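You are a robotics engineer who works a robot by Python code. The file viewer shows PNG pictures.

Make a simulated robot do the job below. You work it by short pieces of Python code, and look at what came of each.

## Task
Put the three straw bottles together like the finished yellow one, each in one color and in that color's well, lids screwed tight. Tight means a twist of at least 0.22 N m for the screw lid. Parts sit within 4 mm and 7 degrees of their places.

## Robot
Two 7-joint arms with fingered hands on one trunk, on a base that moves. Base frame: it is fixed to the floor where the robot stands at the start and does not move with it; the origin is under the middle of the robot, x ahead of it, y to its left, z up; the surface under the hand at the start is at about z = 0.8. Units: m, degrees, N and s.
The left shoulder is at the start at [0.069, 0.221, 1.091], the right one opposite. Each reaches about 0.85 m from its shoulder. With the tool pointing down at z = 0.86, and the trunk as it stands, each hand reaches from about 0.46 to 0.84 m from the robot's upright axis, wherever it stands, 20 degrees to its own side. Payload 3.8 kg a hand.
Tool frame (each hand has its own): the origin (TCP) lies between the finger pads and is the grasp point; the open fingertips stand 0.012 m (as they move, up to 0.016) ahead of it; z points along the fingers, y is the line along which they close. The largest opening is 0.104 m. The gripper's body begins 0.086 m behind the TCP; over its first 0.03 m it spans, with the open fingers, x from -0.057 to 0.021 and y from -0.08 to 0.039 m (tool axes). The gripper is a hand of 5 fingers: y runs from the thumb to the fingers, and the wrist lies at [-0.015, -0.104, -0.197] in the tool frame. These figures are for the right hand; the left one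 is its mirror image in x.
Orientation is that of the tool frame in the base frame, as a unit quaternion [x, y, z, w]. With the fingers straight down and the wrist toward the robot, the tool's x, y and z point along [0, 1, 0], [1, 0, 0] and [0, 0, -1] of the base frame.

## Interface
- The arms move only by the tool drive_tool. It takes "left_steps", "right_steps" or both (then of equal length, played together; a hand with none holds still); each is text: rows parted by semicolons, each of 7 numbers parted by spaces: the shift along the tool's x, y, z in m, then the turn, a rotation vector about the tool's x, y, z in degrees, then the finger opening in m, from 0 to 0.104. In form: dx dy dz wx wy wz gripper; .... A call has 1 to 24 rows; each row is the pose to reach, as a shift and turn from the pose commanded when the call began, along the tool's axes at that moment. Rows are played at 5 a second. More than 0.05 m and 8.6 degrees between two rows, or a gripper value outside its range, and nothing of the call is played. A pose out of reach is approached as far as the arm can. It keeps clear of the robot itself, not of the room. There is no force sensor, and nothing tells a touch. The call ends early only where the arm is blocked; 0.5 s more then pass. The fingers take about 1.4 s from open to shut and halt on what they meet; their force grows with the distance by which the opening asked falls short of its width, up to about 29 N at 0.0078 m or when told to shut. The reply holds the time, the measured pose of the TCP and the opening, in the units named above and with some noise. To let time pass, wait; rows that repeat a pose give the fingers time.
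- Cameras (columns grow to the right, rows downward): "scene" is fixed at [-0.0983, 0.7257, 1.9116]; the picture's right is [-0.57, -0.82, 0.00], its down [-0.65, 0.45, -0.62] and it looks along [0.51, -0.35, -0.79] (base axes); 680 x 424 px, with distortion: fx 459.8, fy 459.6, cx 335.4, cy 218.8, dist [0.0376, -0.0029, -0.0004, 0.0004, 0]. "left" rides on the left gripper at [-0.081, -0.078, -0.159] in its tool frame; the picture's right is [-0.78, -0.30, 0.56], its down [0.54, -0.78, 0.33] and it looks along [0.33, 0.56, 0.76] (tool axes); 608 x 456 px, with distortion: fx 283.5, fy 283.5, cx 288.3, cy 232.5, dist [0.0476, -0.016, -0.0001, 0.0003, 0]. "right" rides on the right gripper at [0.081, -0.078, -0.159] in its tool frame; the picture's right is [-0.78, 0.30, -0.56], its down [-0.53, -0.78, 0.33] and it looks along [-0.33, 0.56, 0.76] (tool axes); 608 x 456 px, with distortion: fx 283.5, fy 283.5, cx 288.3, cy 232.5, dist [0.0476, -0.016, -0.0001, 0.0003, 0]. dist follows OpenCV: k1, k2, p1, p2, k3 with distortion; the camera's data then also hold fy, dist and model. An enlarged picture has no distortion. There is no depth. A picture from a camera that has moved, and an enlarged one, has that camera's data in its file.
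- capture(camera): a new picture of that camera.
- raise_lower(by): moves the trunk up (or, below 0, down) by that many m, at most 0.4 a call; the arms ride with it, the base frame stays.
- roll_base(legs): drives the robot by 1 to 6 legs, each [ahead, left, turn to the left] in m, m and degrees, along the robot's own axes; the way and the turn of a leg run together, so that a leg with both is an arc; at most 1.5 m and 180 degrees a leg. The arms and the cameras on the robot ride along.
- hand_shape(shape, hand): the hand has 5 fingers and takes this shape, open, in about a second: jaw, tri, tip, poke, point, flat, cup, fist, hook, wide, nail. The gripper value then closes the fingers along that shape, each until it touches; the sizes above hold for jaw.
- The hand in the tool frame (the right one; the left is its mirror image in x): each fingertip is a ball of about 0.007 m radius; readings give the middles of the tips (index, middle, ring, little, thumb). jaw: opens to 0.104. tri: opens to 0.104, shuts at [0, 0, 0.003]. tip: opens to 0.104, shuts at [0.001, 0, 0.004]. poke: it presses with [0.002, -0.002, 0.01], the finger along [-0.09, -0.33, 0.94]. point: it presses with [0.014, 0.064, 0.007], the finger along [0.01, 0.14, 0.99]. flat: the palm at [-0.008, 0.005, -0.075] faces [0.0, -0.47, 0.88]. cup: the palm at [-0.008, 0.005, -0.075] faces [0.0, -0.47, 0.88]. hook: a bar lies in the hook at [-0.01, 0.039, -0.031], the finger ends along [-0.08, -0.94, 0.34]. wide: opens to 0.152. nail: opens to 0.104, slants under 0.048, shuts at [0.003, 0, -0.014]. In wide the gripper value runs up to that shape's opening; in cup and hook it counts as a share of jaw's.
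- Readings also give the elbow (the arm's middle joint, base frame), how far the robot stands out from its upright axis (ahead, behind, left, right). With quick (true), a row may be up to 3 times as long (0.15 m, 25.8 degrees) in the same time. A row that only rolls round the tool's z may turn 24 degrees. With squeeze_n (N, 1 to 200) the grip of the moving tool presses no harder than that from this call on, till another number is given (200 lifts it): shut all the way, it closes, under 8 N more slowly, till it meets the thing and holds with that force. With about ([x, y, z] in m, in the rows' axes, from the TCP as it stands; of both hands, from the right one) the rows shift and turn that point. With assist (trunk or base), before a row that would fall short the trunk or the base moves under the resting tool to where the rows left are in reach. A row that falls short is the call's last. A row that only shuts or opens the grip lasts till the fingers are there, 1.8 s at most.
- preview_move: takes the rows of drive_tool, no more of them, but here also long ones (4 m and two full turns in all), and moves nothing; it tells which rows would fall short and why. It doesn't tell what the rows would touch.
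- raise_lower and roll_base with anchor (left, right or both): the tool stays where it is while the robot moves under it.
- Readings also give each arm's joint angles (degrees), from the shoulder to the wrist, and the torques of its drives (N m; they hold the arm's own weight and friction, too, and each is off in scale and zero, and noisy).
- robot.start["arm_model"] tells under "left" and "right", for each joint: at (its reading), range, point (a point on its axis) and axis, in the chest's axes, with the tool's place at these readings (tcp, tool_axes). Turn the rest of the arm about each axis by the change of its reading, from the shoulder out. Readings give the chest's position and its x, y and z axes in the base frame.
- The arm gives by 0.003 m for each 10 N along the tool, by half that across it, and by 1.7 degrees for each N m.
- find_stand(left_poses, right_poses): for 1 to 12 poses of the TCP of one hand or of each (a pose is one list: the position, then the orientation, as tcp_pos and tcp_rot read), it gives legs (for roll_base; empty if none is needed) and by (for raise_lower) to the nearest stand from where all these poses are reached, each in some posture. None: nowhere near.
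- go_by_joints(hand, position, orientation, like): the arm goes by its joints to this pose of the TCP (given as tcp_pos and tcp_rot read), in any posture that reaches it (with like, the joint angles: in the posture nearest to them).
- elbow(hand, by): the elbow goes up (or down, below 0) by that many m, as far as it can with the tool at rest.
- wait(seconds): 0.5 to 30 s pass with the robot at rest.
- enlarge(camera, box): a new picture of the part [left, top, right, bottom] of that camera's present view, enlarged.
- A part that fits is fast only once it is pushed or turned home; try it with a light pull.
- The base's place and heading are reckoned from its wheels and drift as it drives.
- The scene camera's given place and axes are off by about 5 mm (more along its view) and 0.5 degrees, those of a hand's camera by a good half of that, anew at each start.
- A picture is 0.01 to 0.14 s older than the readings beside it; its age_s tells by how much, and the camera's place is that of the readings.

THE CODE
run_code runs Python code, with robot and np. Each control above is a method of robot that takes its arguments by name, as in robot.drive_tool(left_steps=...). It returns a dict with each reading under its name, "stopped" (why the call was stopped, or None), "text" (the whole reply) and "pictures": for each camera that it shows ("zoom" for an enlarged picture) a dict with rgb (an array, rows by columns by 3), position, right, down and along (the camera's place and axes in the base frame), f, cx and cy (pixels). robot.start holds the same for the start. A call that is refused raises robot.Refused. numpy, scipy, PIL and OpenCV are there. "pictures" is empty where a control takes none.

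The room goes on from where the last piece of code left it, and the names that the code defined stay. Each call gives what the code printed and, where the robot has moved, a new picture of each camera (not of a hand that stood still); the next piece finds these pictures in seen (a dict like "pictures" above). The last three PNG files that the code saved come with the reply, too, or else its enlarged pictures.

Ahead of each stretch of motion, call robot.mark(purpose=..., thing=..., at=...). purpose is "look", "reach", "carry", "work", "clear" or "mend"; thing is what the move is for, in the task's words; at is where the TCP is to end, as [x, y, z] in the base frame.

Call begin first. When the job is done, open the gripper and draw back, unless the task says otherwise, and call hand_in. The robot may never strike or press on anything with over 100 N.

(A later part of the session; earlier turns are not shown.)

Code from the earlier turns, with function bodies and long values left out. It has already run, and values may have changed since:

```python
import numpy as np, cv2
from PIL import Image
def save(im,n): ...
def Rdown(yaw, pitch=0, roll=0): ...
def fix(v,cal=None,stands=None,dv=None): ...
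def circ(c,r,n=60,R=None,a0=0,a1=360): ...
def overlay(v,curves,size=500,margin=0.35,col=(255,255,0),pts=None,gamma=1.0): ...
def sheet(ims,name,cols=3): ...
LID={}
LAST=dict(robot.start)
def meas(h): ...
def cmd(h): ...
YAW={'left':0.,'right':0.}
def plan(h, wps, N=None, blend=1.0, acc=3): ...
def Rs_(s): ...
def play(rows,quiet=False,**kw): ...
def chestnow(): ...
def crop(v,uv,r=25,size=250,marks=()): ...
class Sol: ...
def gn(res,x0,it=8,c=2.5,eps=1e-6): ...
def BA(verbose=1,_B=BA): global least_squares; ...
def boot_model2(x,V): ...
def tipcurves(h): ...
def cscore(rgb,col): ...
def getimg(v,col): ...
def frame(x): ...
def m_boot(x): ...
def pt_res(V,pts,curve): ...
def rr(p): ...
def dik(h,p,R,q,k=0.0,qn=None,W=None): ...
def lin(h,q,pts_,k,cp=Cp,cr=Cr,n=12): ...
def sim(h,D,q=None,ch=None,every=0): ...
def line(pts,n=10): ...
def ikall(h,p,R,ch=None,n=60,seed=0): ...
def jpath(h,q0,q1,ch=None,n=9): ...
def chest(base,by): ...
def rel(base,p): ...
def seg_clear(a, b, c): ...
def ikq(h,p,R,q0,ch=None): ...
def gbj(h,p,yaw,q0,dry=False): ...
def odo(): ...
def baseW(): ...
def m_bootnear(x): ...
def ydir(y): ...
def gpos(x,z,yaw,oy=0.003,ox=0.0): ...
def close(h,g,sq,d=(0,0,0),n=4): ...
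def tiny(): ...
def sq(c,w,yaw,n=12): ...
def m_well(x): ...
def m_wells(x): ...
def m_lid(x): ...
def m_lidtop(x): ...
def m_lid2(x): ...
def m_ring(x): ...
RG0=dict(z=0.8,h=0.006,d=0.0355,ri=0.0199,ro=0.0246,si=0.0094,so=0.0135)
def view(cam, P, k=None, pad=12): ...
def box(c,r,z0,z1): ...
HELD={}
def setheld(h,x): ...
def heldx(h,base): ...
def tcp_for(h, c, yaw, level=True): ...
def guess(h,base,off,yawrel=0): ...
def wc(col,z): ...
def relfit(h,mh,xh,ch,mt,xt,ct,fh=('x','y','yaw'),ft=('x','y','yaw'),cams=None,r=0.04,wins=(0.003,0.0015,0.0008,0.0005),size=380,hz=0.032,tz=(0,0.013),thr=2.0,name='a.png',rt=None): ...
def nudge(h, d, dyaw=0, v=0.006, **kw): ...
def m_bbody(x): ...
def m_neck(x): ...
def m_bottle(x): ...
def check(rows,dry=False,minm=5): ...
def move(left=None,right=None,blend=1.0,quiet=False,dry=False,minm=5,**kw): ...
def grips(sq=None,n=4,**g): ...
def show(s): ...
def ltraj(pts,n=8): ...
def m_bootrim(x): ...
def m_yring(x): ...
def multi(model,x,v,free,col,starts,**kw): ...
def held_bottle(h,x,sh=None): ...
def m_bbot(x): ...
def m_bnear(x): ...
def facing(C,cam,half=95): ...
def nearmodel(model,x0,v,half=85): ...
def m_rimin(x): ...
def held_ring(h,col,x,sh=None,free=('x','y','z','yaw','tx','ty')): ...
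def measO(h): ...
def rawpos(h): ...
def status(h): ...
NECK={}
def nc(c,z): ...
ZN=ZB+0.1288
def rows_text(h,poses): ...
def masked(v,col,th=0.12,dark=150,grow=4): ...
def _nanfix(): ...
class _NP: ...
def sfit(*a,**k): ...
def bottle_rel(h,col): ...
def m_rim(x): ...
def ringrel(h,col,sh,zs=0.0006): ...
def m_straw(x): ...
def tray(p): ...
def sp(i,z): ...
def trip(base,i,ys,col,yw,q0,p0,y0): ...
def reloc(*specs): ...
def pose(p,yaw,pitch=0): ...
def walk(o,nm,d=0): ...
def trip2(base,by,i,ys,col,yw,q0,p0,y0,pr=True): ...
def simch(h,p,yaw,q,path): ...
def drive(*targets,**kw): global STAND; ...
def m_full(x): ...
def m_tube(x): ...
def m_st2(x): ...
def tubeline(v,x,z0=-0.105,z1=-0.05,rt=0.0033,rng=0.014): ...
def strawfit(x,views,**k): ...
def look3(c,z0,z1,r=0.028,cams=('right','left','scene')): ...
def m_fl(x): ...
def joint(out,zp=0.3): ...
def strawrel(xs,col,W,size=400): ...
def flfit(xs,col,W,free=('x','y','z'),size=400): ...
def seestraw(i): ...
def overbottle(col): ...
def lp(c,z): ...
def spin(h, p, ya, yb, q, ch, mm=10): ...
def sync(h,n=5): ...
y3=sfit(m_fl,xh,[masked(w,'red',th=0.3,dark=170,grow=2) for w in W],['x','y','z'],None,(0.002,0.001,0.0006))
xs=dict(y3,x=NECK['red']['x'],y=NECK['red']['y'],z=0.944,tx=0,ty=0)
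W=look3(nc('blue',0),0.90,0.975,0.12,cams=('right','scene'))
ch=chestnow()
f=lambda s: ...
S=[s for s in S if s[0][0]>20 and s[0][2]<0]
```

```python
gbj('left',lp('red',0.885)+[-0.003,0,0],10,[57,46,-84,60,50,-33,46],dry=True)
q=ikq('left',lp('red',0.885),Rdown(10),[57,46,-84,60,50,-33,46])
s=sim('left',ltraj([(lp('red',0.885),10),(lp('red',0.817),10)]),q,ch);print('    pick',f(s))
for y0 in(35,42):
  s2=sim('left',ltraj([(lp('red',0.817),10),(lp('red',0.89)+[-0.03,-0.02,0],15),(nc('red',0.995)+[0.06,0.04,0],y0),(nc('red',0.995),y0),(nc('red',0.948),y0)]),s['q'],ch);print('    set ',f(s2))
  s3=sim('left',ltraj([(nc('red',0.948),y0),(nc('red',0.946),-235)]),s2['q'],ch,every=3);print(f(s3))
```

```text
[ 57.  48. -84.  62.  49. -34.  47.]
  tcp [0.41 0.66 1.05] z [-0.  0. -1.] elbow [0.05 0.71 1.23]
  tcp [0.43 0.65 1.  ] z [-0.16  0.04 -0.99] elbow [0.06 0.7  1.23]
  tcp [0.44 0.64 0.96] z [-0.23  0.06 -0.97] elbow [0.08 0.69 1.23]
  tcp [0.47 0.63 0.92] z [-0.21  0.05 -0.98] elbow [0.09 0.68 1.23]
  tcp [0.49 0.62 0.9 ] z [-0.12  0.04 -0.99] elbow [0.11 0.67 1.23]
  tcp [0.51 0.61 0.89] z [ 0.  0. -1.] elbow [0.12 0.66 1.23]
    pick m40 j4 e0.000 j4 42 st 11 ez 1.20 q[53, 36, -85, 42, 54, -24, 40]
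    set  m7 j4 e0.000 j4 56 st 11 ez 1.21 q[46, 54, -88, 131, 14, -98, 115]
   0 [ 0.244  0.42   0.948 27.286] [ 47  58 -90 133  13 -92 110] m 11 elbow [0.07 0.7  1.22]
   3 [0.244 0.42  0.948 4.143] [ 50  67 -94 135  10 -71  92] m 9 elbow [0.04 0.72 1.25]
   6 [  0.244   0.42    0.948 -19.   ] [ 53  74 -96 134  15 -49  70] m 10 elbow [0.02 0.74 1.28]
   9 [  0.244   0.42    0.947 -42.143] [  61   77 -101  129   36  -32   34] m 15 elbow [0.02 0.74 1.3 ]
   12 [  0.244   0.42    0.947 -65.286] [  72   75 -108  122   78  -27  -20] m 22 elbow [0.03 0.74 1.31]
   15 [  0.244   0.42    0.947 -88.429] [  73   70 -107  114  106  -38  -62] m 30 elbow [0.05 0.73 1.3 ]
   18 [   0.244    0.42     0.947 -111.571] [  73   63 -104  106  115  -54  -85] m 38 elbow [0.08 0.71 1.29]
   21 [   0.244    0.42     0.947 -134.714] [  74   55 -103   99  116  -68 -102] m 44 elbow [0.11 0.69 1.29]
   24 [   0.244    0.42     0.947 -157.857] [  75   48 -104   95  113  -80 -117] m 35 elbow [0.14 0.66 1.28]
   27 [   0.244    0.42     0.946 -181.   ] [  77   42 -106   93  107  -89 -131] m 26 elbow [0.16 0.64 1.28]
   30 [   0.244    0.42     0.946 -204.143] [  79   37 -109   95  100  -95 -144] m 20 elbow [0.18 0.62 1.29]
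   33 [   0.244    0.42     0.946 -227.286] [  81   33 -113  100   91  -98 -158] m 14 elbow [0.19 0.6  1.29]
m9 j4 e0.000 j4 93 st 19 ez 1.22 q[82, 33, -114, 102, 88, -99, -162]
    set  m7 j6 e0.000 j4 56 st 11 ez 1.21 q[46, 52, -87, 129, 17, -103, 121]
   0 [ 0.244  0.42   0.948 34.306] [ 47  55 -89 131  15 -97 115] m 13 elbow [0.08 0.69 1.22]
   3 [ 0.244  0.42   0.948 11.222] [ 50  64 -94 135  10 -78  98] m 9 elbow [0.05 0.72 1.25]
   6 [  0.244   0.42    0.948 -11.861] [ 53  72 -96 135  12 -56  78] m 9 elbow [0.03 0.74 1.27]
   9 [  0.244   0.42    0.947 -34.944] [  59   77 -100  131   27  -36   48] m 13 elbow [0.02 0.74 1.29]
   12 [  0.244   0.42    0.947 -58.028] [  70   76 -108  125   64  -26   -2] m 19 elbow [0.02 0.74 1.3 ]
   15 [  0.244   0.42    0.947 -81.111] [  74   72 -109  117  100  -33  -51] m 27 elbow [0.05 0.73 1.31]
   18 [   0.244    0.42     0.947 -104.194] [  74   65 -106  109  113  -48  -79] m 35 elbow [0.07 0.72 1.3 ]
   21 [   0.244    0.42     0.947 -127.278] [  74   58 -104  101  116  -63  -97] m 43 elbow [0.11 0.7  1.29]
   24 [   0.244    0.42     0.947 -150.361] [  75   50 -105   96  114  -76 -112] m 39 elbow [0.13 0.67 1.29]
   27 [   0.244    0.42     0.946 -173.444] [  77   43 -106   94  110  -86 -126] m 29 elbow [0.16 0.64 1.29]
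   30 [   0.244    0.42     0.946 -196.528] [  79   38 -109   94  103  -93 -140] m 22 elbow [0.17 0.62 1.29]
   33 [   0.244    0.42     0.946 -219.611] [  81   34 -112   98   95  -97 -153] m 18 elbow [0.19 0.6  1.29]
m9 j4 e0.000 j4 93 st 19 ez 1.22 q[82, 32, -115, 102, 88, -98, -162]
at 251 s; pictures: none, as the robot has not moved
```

```python
robot.mark(purpose='reach',thing='red lid',at=[0.516,0.607,0.817])
gbj('left',lp('red',0.875)+[-0.002,0,0],10,[57,46,-84,60,50,-33,46])
def seelid(c,h='left'):
    v=view(h,box(lp(c,0),0.035,0.799,0.83));sh=[]
    x=sfit(m_lid2,LID[c],[v],['x','y'],c,(0.003,0.0015,0.0008,0.0005),show=sh,size=450);sheet(sh,'a.png')
    print('lid-TCP',((np.array([x['x'],x['y']])-meas(h)[0][:2])*1e3).round(1));return x
x=seelid('red')
```

```text
[ 57.  46. -84.  60.  49. -32.  47.]
  tcp [0.41 0.66 1.05] z [-0.  0. -1.] elbow [0.05 0.71 1.23]
  tcp [0.43 0.65 1.  ] z [-0.16  0.04 -0.99] elbow [0.06 0.7  1.23]
  tcp [0.44 0.64 0.95] z [-0.23  0.05 -0.97] elbow [0.08 0.69 1.22]
  tcp [0.47 0.63 0.91] z [-0.21  0.05 -0.98] elbow [0.09 0.68 1.22]
  tcp [0.49 0.62 0.89] z [-0.13  0.03 -0.99] elbow [0.11 0.67 1.22]
  tcp [0.51 0.61 0.88] z [-0. -0. -1.] elbow [0.12 0.65 1.23]
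left p [0.5137 0.6065 0.8738] yaw 9.9 tilt [ 0.2 -0.2] err [0. 0. 0.] raw [ 0.1 -0.2 -0.2] g 0.0655 
   q [54, 46, -79, 59, 48, -33, 44] tq [19.72, 5.07, 5.8, 1.11, -0.33, 0.54, -0.08]
None
x 0.5150±0.0, y 0.6057±0.0 | inl 77/123
lid-TCP [ 1.4 -0.8]
at 254 s; pictures: scene, left, a.png
```

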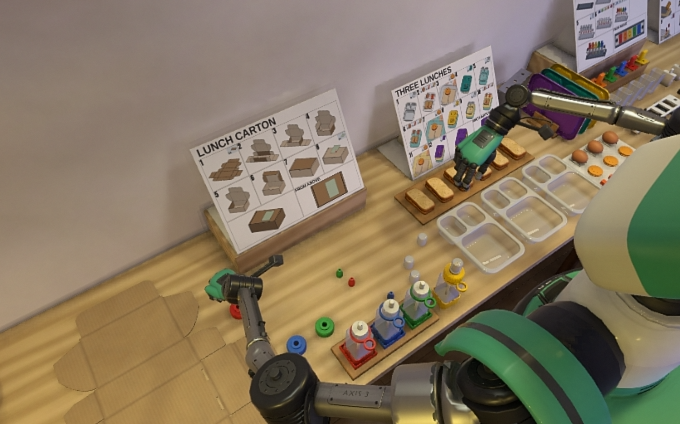

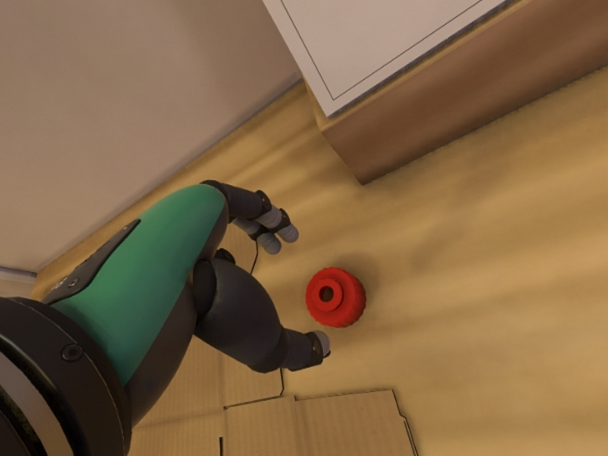

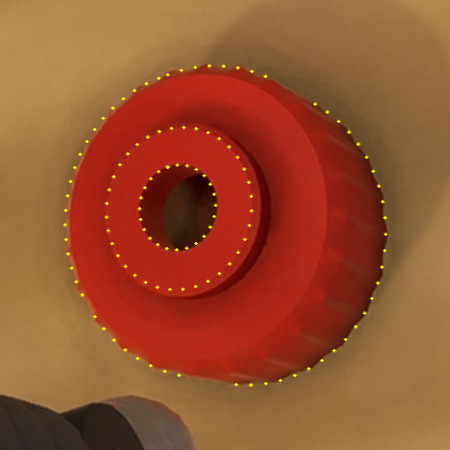

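```python
LID['red']=x
move(left=[dict(p=gpos(x,0.8165,10,oy=0.0),v=0.018)])
x=seelid('red');d=np.array([x['x'],x['y']])-meas('left')[0][:2];assert np.linalg.norm(d)<0.004
close('left',0.0,15,d=(d[0]*0.7,d[1]*0.7,0))
v=view('left',box(lp('red',0),0.035,0.799,0.83));sh=[]
xl=sfit(m_lid2,x,[masked(v,'blue',th=2,dark=60,grow=1)],['x','y'],'red',(0.002,0.0015,0.0008,0.0005),show=sh,size=450);sheet(sh,'a.png');setheld('left',xl)
```

```text
left p [0.5141 0.6069 0.8165] yaw 10.0 tilt [ 0.1 -0.2] err [-0.9  1.2  0. ] raw [-0.2  1.4  0.7] g 0.0655 
   q [51, 36, -79, 43, 52, -25, 38] tq [20.32, 4.96, 4.78, 0.95, -0.21, 0.76, -0.03]
x 0.5148±0.0, y 0.6066±0.0 | inl 64/123
lid-TCP [ 0.7 -0.3]
left p [0.5158 0.607  0.8181] yaw 9.9 tilt [ 0.2 -0.1] err [0.3 1.5 1.6] raw [ 0.8  0.3 -0.3] g 0.04 
   q [51, 36, -79, 42, 52, -25, 38] tq [20.47, 5.09, 4.5, 0.84, -0.14, 0.63, -0.03]
   tips [[-0.0096, 0.0276, 0.0036], [0.0092, 0.0268, 0.0043], [0.0002, -0.0277, 0.0031]]
x 0.5165±0.0, y 0.6068±0.0 | inl 58/123
in hand [-0.4  0.7 18.1] axis [-0.1 -0.2] yaw rel -9.9
at 258 s; pictures: scene, left, a.png
```

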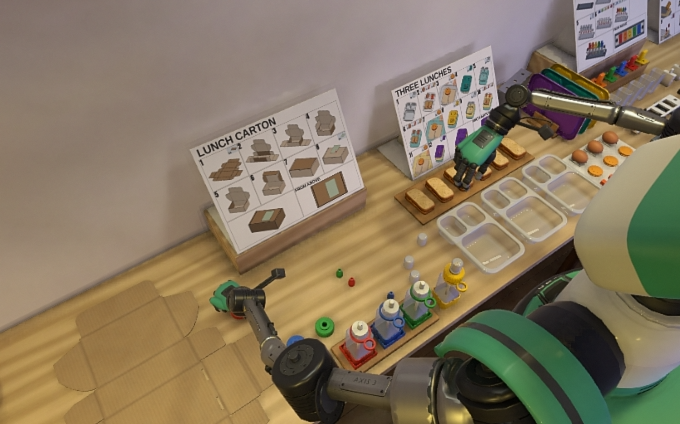

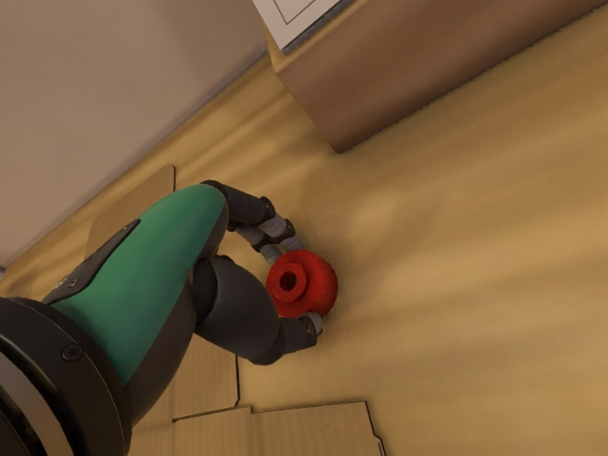

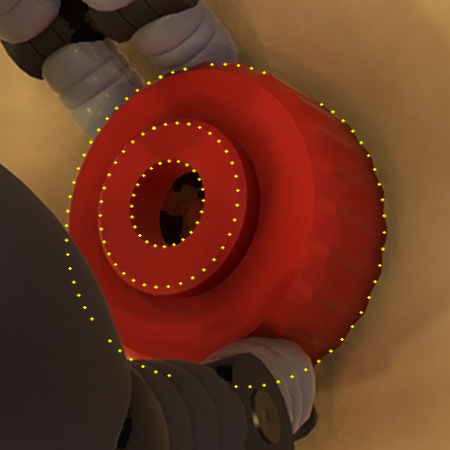

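```python
robot.mark(purpose='carry',thing='red lid to the red bottle',at=[0.2445,0.42,0.95])
move(left=[dict(d=[-0.005,0,0.04],v=0.02),dict(p=[0.42,0.54,0.97],yaw=22),dict(p=nc('red',0.998)+[0.05,0.035,0],yaw=35),dict(p=nc('red',0.994),v=0.02)],blend=1.3)
xh=heldx('left',xl);W=look3([xh['x'],xh['y']],0.925,1.01,0.032,cams=('left','right','scene'))
def lidcurves(x): 
    c,R=frame(x);return [circ(c,x['r'],48,R),circ(c+R@[0,0,x['H']],x['rh'],20,R)]
sheet([overlay(w,lidcurves(xh)+[circ(nc('red',0.9455),0.018)],500,0.3) for w in W],'a.png')
```

```text
left p [0.2443 0.4199 0.9933] yaw 35.2 tilt [ 0.1 -0.3] err [-0.2 -0.4 -0.7] raw [ 1.1  0.4 -0.8] g 0.0397 
   q [44, 56, -80, 137, 18, -103, 112] tq [11.43, 3.44, 5.33, 3.84, -0.55, -0.23, -0.18]
at 261 s; pictures: scene, left, a.png
```

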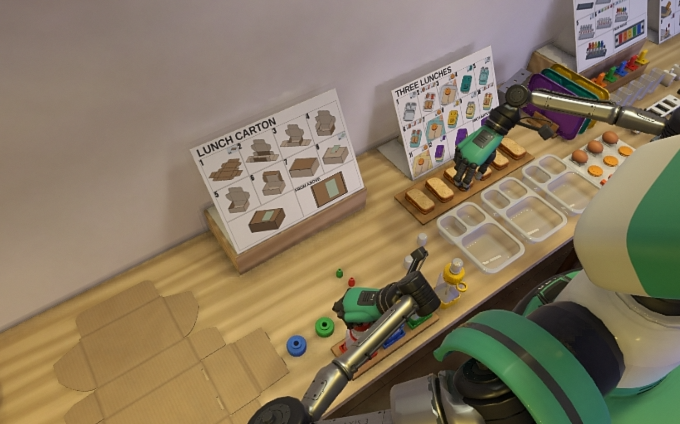

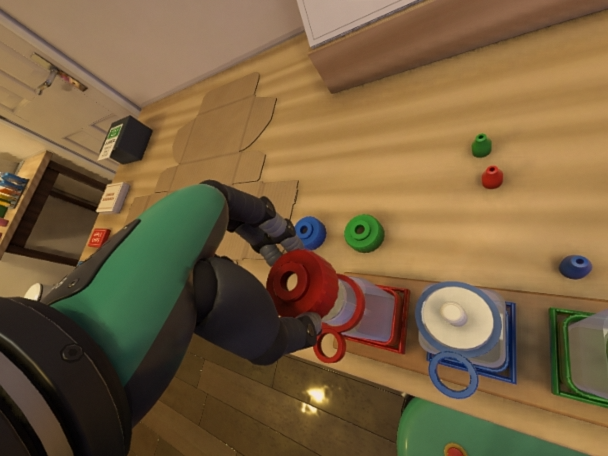

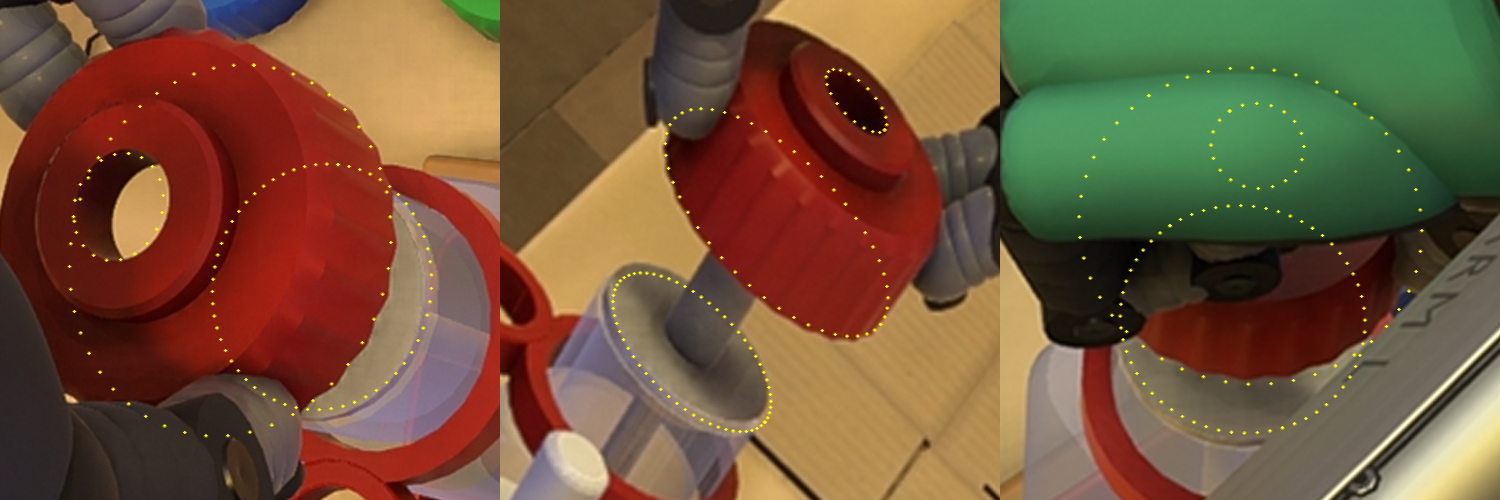

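```python
def m_fltop(x):
    c,R=frame(x);return [([circ(c+R@[0,0,x['tf']],x['rf'],120,R)],0)]
FL={c:dict(x=NECK[c]['x'],y=NECK[c]['y'],z=0.9435,tf=0.002,rf=0.018) for c in NECK}
def lidrel(col,xh,W,size=450,free=('x','y'),th=0.25):
    sh=[];out=[];res=[]
    for w in W:
        print(w['cam'])
        a=sfit(m_lid2 if w['cam']!='scene' else m_lid,xh,[w],list(free),col,(0.002,0.0012,0.0007,0.0005))
        m=masked(w,col,th=th,dark=120,grow=2)
        st=[dict(x=i*0.001,y=j*0.001) for i in(-2,-1,0,1,2) for j in(-2,-1,0,1,2)][::2]
        b=multi(m_fl,FL[col],m,['x','y'],None,st,win=(0.0008,0.0005));b=sfit(m_fl,b,[m],['x','y'],None,(0.0005,))
        d=np.array([b['x']-a['x'],b['y']-a['y']]);V=fix(w);k=(np.array([a['x'],a['y']])-V['position'][:2])/(V['position'][2]-a['z']);print('   ',(d*1e3).round(2),k.round(2));out.append((d,k));res.append((a,b))
        sh.append(overlay(w,lidcurves(a)+[circ([b['x'],b['y'],b['z']+b['tf']],0.018,40),circ([b['x'],b['y'],b['z']+b['tf']],0.0058,16)],size,0.15))
    sheet(sh,'a.png');return joint(out),res
s,res=lidrel('red',xh,W,500)
t=sfit(m_lid2,res[0][0],W[:1],['x','y','tx','ty'],'red',(0.001,0.0006,0.0004))
t=sfit(m_lid2,res[1][0],W[1:2],['x','y','tx','ty'],'red',(0.001,0.0006,0.0004))
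print(xh)
```

```text
left
x 0.2454±0.0, y 0.4194±0.0 | inl 51/123
x 0.2428±0.1, y 0.4197±0.0 | inl 27/91
    [-2.64  0.32] [0.11 0.61]
right
x 0.2454±0.1, y 0.4190±0.1 | inl 88/123
x 0.2428±0.1, y 0.4216±0.1 | inl 62/91
    [-2.57  2.65] [-0.15  2.07]
scene
x 0.2461±0.1, y 0.4200±0.1 | inl 15/61
x 0.2446±0.1, y 0.4207±0.1 | inl 29/91
    [-1.47  0.68] [ 0.37 -0.32]
joint: shift mm [-2.33  0.5 ] held higher by -0.92
x 0.2451±0.1, y 0.4191±0.1, tx -0.7±0.1, ty 0.7±0.2 | inl 68/123
x 0.2452±0.1, y 0.4190±0.1, tx -0.3±0.2, ty 0.1±0.3 | inl 83/123
{'z': np.float64(0.9751774822444557), 'r': 0.024661540571314745, 'h': 0.015897752838220508, 'h2': 0.02, 'r2': 0.023, 'H': 0.024844552254753193, 'rh': 0.00655453070073846, 'rb': 0.012521283992725696, 'x': np.float64(0.24509398466001303), 'y': np.float64(0.4199414609805862), 'tx': np.float64(-0.14794259348091435), 'ty': np.float64(-0.20122693966373853), 'yaw': np.float64(25.336956260819065)}
at 261 s; pictures: a.png
```

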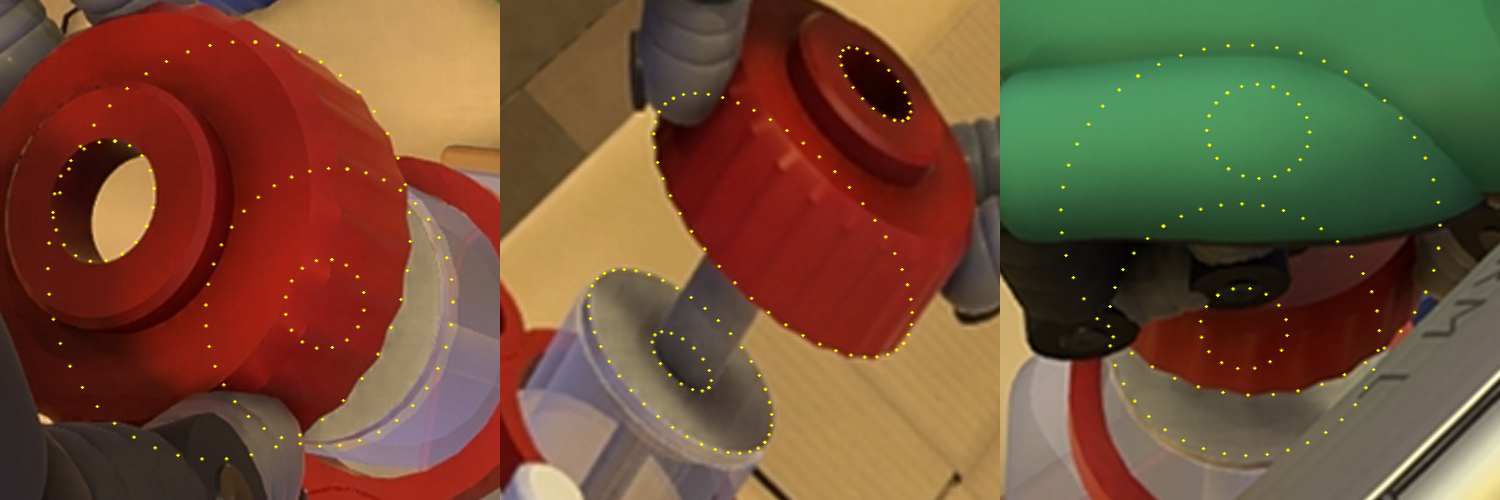

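```python
W6=[view(k,box([xh['x'],xh['y']],0.03,0.935,1.0),6) for k in('left','right','scene')]
def whiteness(v):
    im=cv2.GaussianBlur(v['rgb'].astype(np.float32),(0,0),1.0);return im
sh=[];FB=[]
for w,x0 in zip(W6,((0.2428,0.4219),(0.2428,0.4216),(0.2441,0.4212))):
    m=masked(w,'red',th=0.25,dark=120,grow=4)
    b=sfit(m_fltop,dict(FL['red'],x=x0[0],y=x0[1]),[m],['x','y'],None,(0.0004,0.0003));FB.append(b)
    sh.append(overlay(w,[circ([b['x'],b['y'],0.9455],0.018,30),circ([b['x'],b['y'],0.9455],0.0058,12)],650,0.2))
sheet(sh,'a.png')
for w in W6[:2]: t=sfit(m_lid2,res[0][0],[w],['x','y'],'red',(0.001,0.0006,0.0004))
```

```text
x 0.2427±0.0, y 0.4215±0.0 | inl 16/121
x 0.2430±0.0, y 0.4220±0.1 | inl 79/121
x 0.2440±0.1, y 0.4213±0.1 | inl 35/121
x 0.2454±0.0, y 0.4194±0.0 | inl 46/123
x 0.2455±0.0, y 0.4193±0.1 | inl 65/123
at 261 s; pictures: a.png
```

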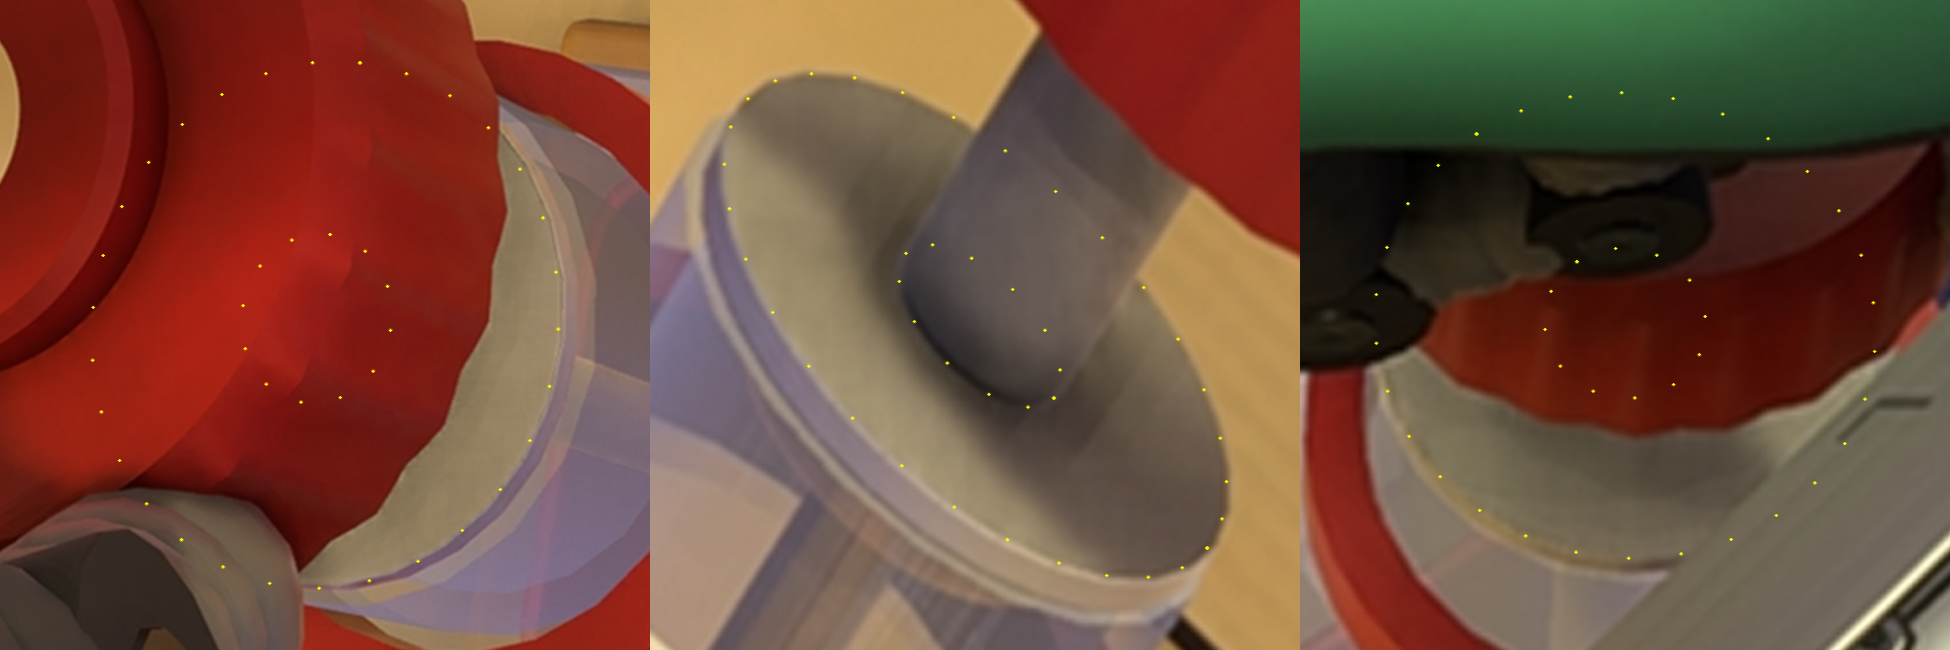

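```python
def fltop(cam,col,x0=None,show=None,mask=None,rng=2):
    x0=x0 or FL[col];w=view(cam,box([x0['x'],x0['y']],0.022,0.94,0.95),6);m=masked(w,mask or col,th=0.25,dark=120,grow=4)
    st=[dict(x=i*0.001,y=j*0.001) for i in range(-rng,rng+1) for j in range(-rng,rng+1)]
    b=multi(m_fltop,x0,m,['x','y'],None,st,win=(0.0006,0.0004));b=sfit(m_fltop,b,[m],['x','y'],None,(0.0004,))
    if show is not None: show.append(overlay(w,[circ([b['x'],b['y'],0.9455],0.018,30),circ([b['x'],b['y'],0.9455],0.0058,12)],400,0.2))
    return b
sh=[];R0={k:fltop(k,'blue',show=sh) for k in('left','right')}
T0={'left':FB[0],'right':FB[1]}
nudge('left',[-0.0026,0.0020,-0.0205],v=0.006)
def lidnow(col,ref,sh,cams=('left','right')):
    xh=heldx('left',xl);out=[]
    for k in cams:
        w=view(k,box([xh['x'],xh['y']],0.028,xh['z'],xh['z']+0.026),6 if k=='right' else 4)
        a=sfit(m_lid2,xh,[w],['x','y'],col,(0.002,0.0012,0.0007,0.0005));sh.append(overlay(w,lidcurves(a),400,0.3))
        r=fltop(k,ref,R0[k],sh,rng=1)
        d=np.array([T0[k][i]+r[i]-R0[k][i]-a[i] for i in'xy']);V=fix(w);kk=(np.array([a['x'],a['y']])-V['position'][:2])/(V['position'][2]-a['z']);print(k,(d*1e3).round(2),kk.round(2));out.append((d,kk))
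    s=joint(out,0.1);print('lid bottom z %.4f'%(xh['z']+s[2]));return s,xh['z']+s[2]
s,zl=lidnow('red','blue',sh);sheet(sh,'a.png')
```

```text
x 0.2449±0.0, y 0.3290±0.0 | inl 49/121
x 0.2454±0.0, y 0.3294±0.0 | inl 66/121
left p [0.2409 0.4223 0.9743] yaw 35.3 tilt [ 0.1 -0.3] err [-1.   0.   0.8] raw [-0.5 -0.9 -0.2] g 0.0397 
   q [43, 56, -81, 135, 15, -101, 112] tq [10.71, 3.1, 4.84, 3.97, -0.58, -0.26, 0.04]
x 0.2422±0.0, y 0.4215±0.0 | inl 54/123
x 0.2449±0.0, y 0.3302±0.0 | inl 58/121
left [0.44 1.23] [0.11 0.61]
x 0.2431±0.0, y 0.4196±0.1 | inl 70/123
x 0.2454±0.0, y 0.3293±0.0 | inl 65/121
right [-0.05  2.33] [-0.15  1.92]
joint: shift mm [0.22 0.68] held higher by -0.87
lid bottom z 0.9553
at 263 s; pictures: scene, left, a.png
```

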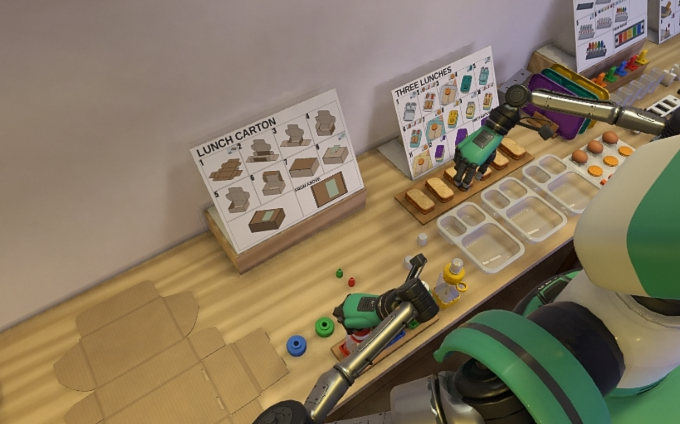

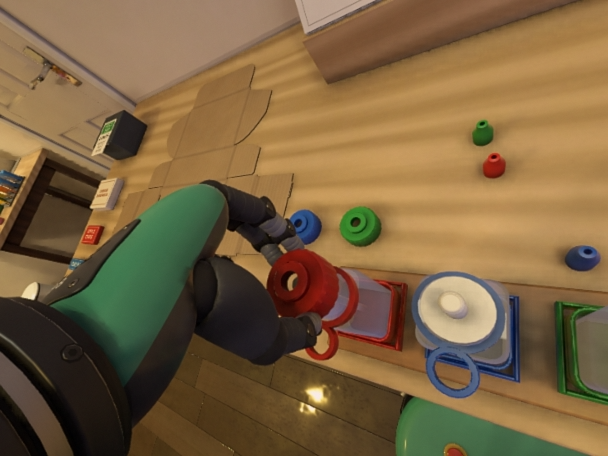

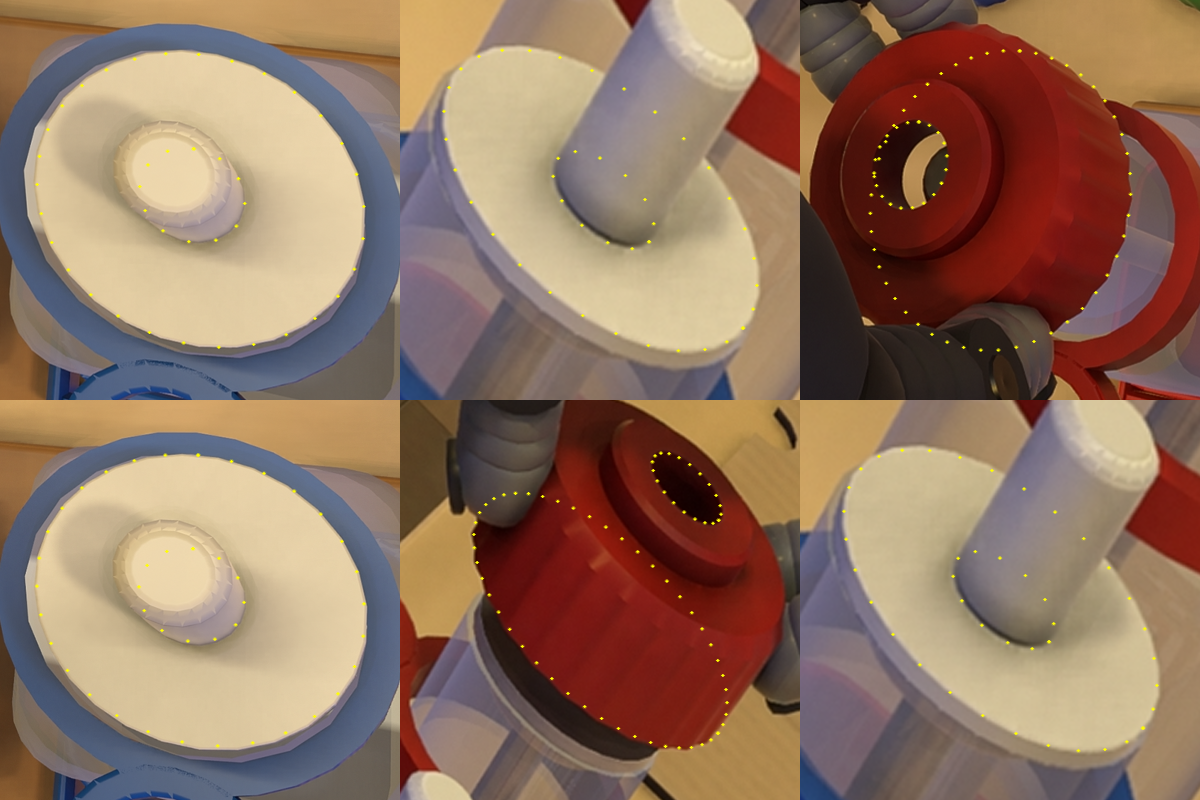

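```python
nudge('left',[0.0003,0.0005,-0.0185],v=0.003)
sh=[];s,zl=lidnow('red','blue',sh);sheet(sh,'a.png',4)
```

```text
left p [0.2422 0.4216 0.9547] yaw 35.2 tilt [ 0.  -0.3] err [ 0.  -1.2 -0.3] raw [ 1.8 -0.6 -1.3] g 0.0406 
   q [41, 55, -82, 132, 13, -99, 113] tq [10.6, 3.03, 4.7, 3.99, -0.64, -0.15, -0.04]
x 0.2434±0.0, y 0.4205±0.0 | inl 58/123
x 0.2454±0.0, y 0.3294±0.0 | inl 60/121
left [-0.23  1.44] [0.11 0.61]
x 0.2436±0.0, y 0.4189±0.1 | inl 57/123
x 0.2454±0.0, y 0.3293±0.0 | inl 67/121
right [-0.58  3.08] [-0.14  1.79]
joint: shift mm [-0.38  0.61] held higher by -1.38
lid bottom z 0.9353
at 265 s; pictures: scene, left, a.png
```

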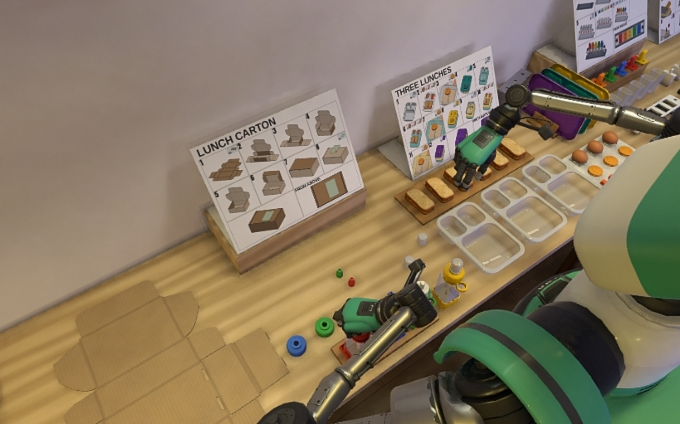

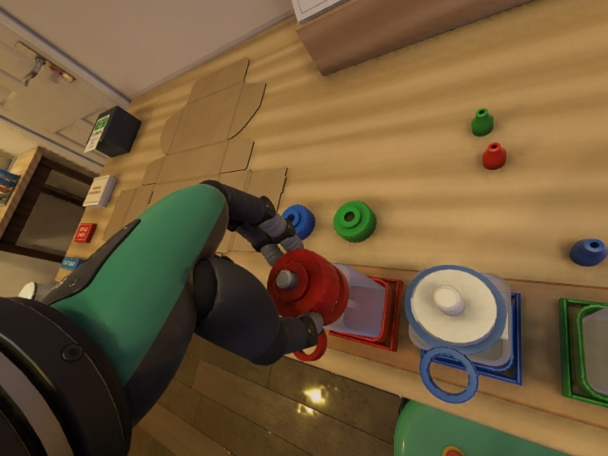

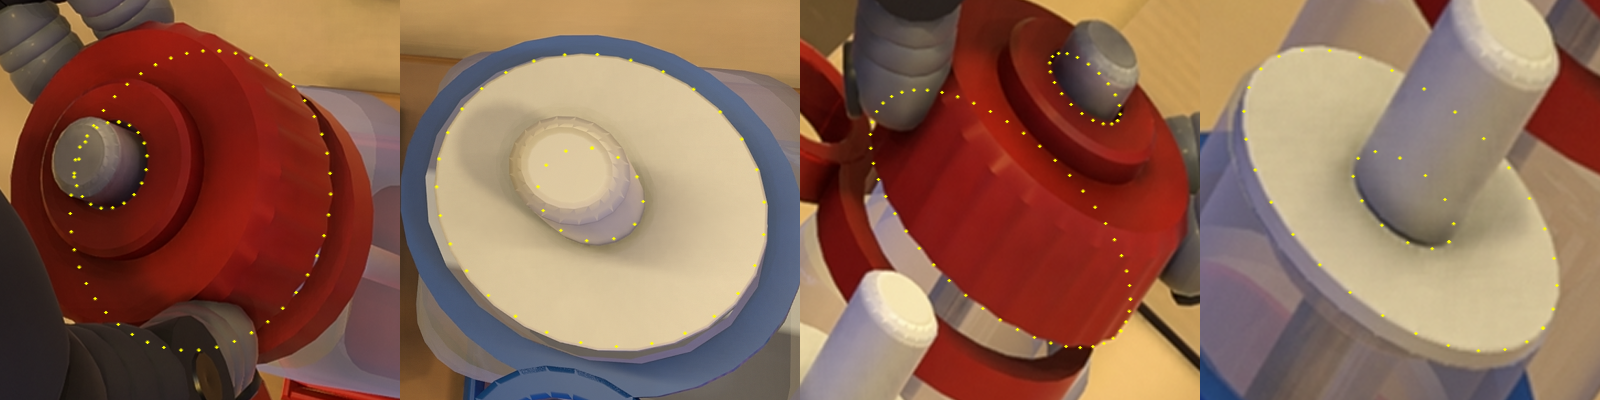

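```python
move(left=[dict(d=[0,0,-0.0055],v=0.002)])
sh=[];s,zl=lidnow('red','blue',sh);sheet(sh,'a.png',4)
```

```text
left p [0.242  0.4218 0.9513] yaw 35.3 tilt [ 0.1 -0.5] err [-0.2 -1.   1.8] raw [ 0.9 -1.   3.1] g 0.0408 
   q [41, 55, -83, 132, 13, -99, 113] tq [7.59, 4.22, 3.07, 2.9, -0.02, -0.21, -0.13]
x 0.2437±0.0, y 0.4207±0.0 | inl 57/123
x 0.2449±0.0, y 0.3294±0.0 | inl 78/121
left [-1.02  1.22] [0.11 0.6 ]
x 0.2452±0.0, y 0.4244±0.1 | inl 36/123
x 0.2468±0.0, y 0.3318±0.0 | inl 66/121
right [-0.77  0.11] [-0.13  1.78]
joint: shift mm [-0.91  1.78] held higher by 0.94
lid bottom z 0.9342
at 267 s; pictures: scene, a.png
```

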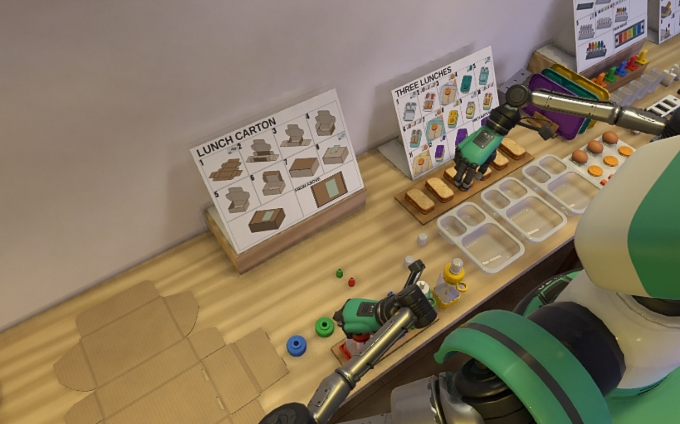

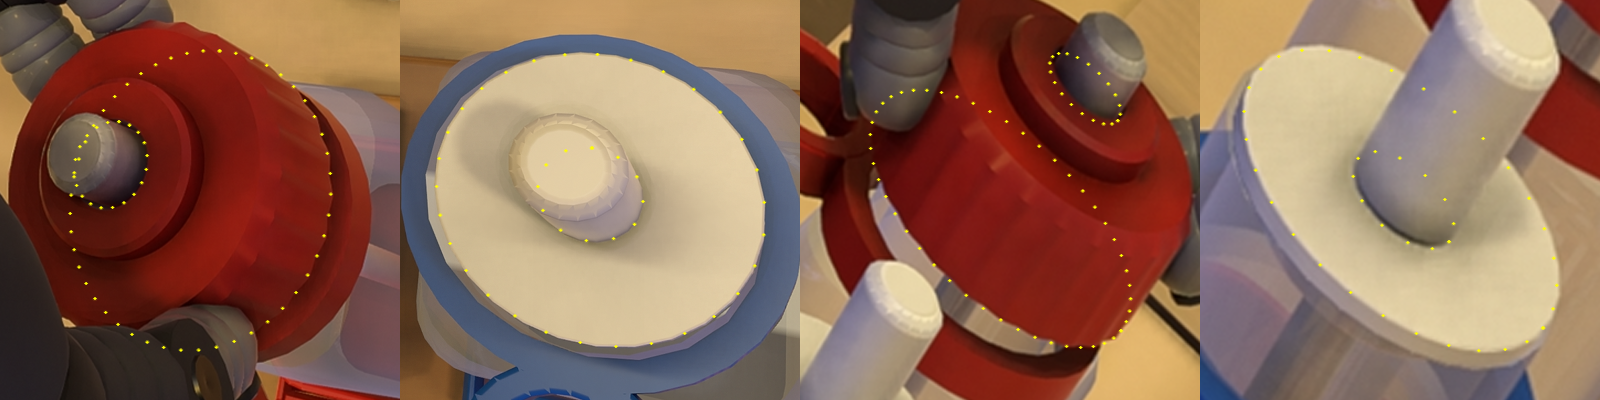

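```python
def turnrows(h,dy,dz=0,w=6.5,off=None,dc=(0,0)):
    off=np.r_[HELD[h][0][:2],0] if off is None else np.array(off)
    D=plan(h,[dict(d=[dc[0],dc[1],dz],yaw=YAW[h]+dy,w=w)]);R0_=cmd(h)[1]
    for s in D: s[:3]+=R0_@off-Rs_(s)@off
    return {h:D}
def turn(h,dy,dz=0,w=6.5,dc=(0,0),**kw):
    rows=turnrows(h,dy,dz,w,dc=dc);assert check(rows,minm=4);return play(rows,**kw)
robot.mark(purpose='work',thing='screw the red lid on',at=[0.244,0.421,0.947])
turn('left',-140,-0.0006)
def lidz(col,cams=('left','right')):
    xh=heldx('left',xl);W=[view(k,box([xh['x'],xh['y']],0.045,0.91,0.97),5) for k in cams]
    sheet([overlay(w,[circ([xh['x'],xh['y'],0.94],0.03,4)],600,0.5) for w in W],'a.png');return W
W=lidz('red')
```

```text
left p [0.2428 0.4218 0.9525] yaw -104.5 tilt [0.2 0.1] err [-0.7 -1.6  3.6] raw [ 1.6 -3.   1.3] g 0.0402 
   q [66, 67, -96, 109, 110, -52, -77] tq [10.69, 3.86, 5.15, 0.92, 0.06, -0.2, -0.16]
at 272 s; pictures: scene, left, a.png
```

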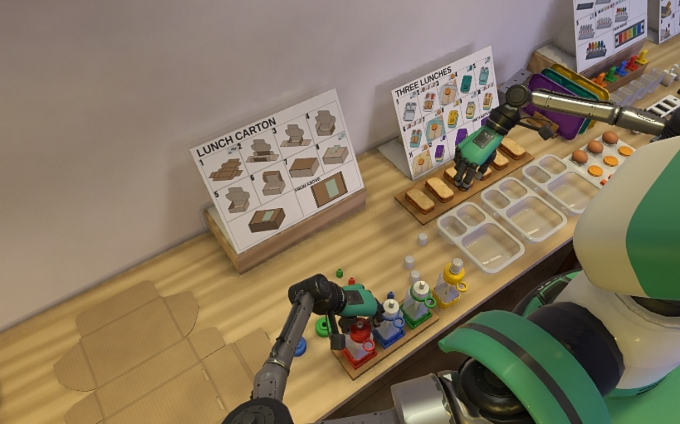

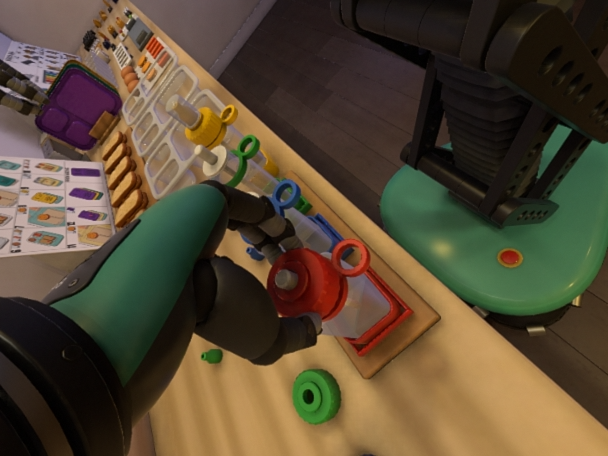

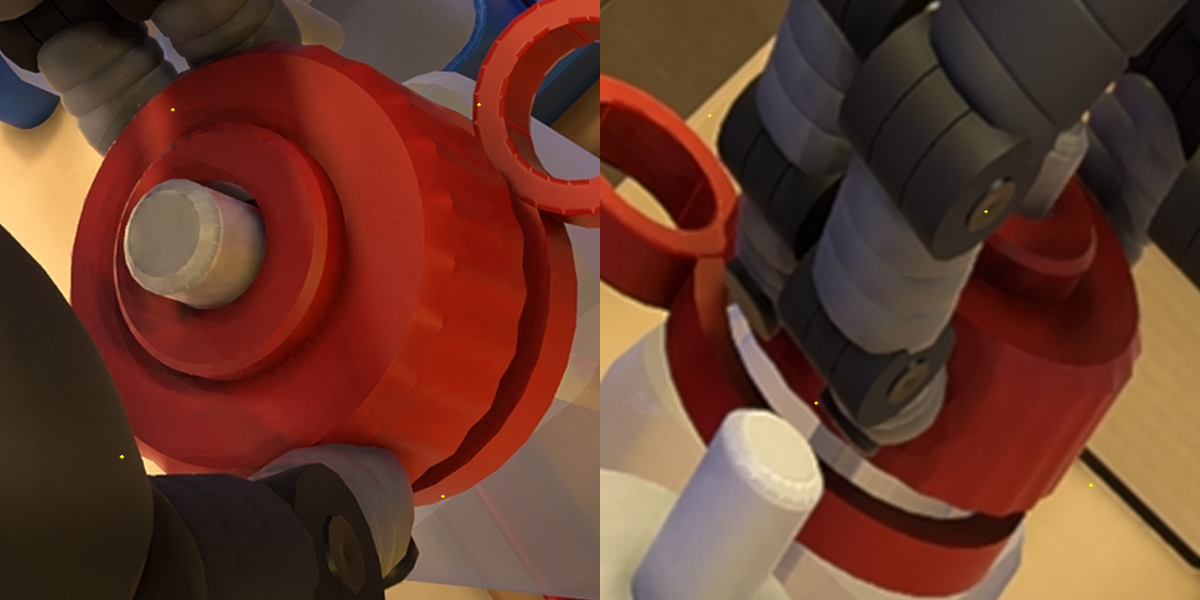

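```python
print(RG0)
def m_stubtop(x):
    c,R=frame(x);return [([circ(c+R@[0,0,0],x['r1'],30,R)],0),([circ(c+R@[0,0,z],x['rs'],30,R) for z in(-0.0015,-0.005)],1)]
def sink(col,W,sh=None):
    sh=[] if sh is None else sh;xh=heldx('left',xl);out=[]
    for w in W:
        m=masked(w,'yellow',th=9,dark=70,grow=3)
        a=sfit(m_lid2,xh,[m],['x','y'],col,(0.002,0.0012,0.0007,0.0005),show=sh,size=400)
        st=[dict(x=i*0.0015,y=j*0.0015) for i in(-1,0,1) for j in(-2,-1,0,1,2)]
        x0=dict(x=a['x'],y=a['y'],z=0.9673,r1=0.0044,rs=0.0058)
        b=multi(m_stubtop,x0,w,['x','y'],None,st,win=(0.001,0.0005));b=sfit(m_stubtop,b,[w],['x','y'],None,(0.0004,),show=sh,size=400)
        V=fix(w);k=(np.array([a['x'],a['y']])-V['position'][:2])/(V['position'][2]-0.96);d=np.array([b['x']-a['x'],b['y']-a['y']]);out.append((d,k))
        print(w['cam'],(d*1e3).round(2),k.round(2),'lid bottom %.4f'%(a['z']-d@k/(k@k)))
    return a,sh
a,sh=sink('red',W[:1])
rg=sfit(m_ring,dict(RG0,x=a['x'],y=a['y'],z=0.919,yaw=180),W[:1],['x','y','yaw'],'red',(0.004,0.002,0.001),show=sh,size=400);sheet(sh,'a.png')
```

```text
{'z': 0.7993, 'h': 0.0077, 'd': 0.035, 'ri': 0.0197, 'ro': 0.0244, 'si': 0.0094, 'so': 0.0135}
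x 0.2409±0.0, y 0.4215±0.0 | inl 47/123
x 0.2420±0.0, y 0.4208±0.0 | inl 27/62
left [ 1.03 -0.65] [ 0.37 -0.63] lid bottom 0.9329
x 0.2400±0.1, y 0.4210±0.1, yaw 177.2±0.2 | inl 54/132
at 272 s; pictures: a.png
```

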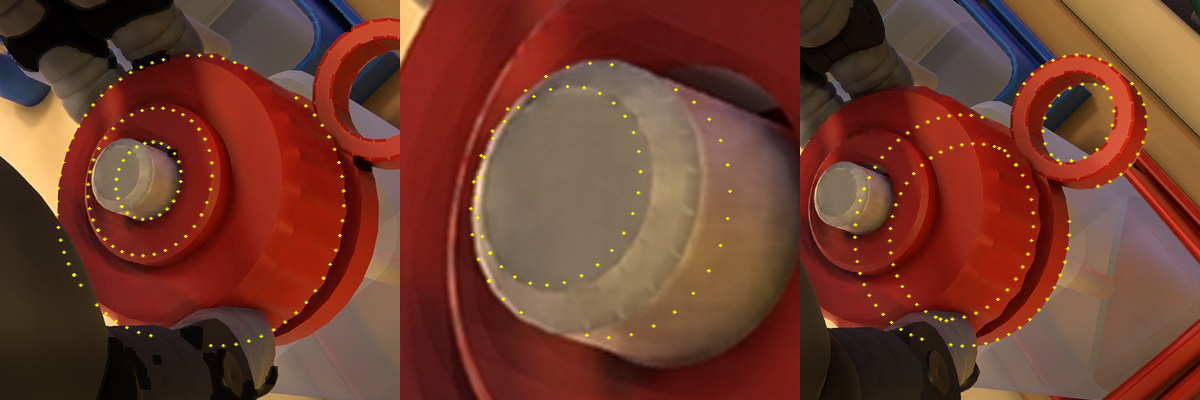

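```python
turn('left',-128,-0.0015)
W=lidz('red');save(np.array(Image.open('a.png')),'b.png')
a,sh=sink('red',W[:1]);sheet(sh,'a.png')
```

```text
left p [0.2435 0.4201 0.9499] yaw 127.2 tilt [ 0.4 -0.3] err [ 0.5 -2.1  2.5] raw [ 0.7 -1.3  3. ] g 0.0405 
   q [78, 35, -109, 102, 85, -102, -161] tq [15.16, 0.74, 4.23, 0.23, -0.24, -0.18, -0.16]
x 0.2438±0.0, y 0.4218±0.0 | inl 37/123
x 0.2433±0.0, y 0.4226±0.0 | inl 30/62
left [-0.46  0.84] [-0.72  0.1 ] lid bottom 0.9310
at 277 s; pictures: scene, left, b.png, a.png
```

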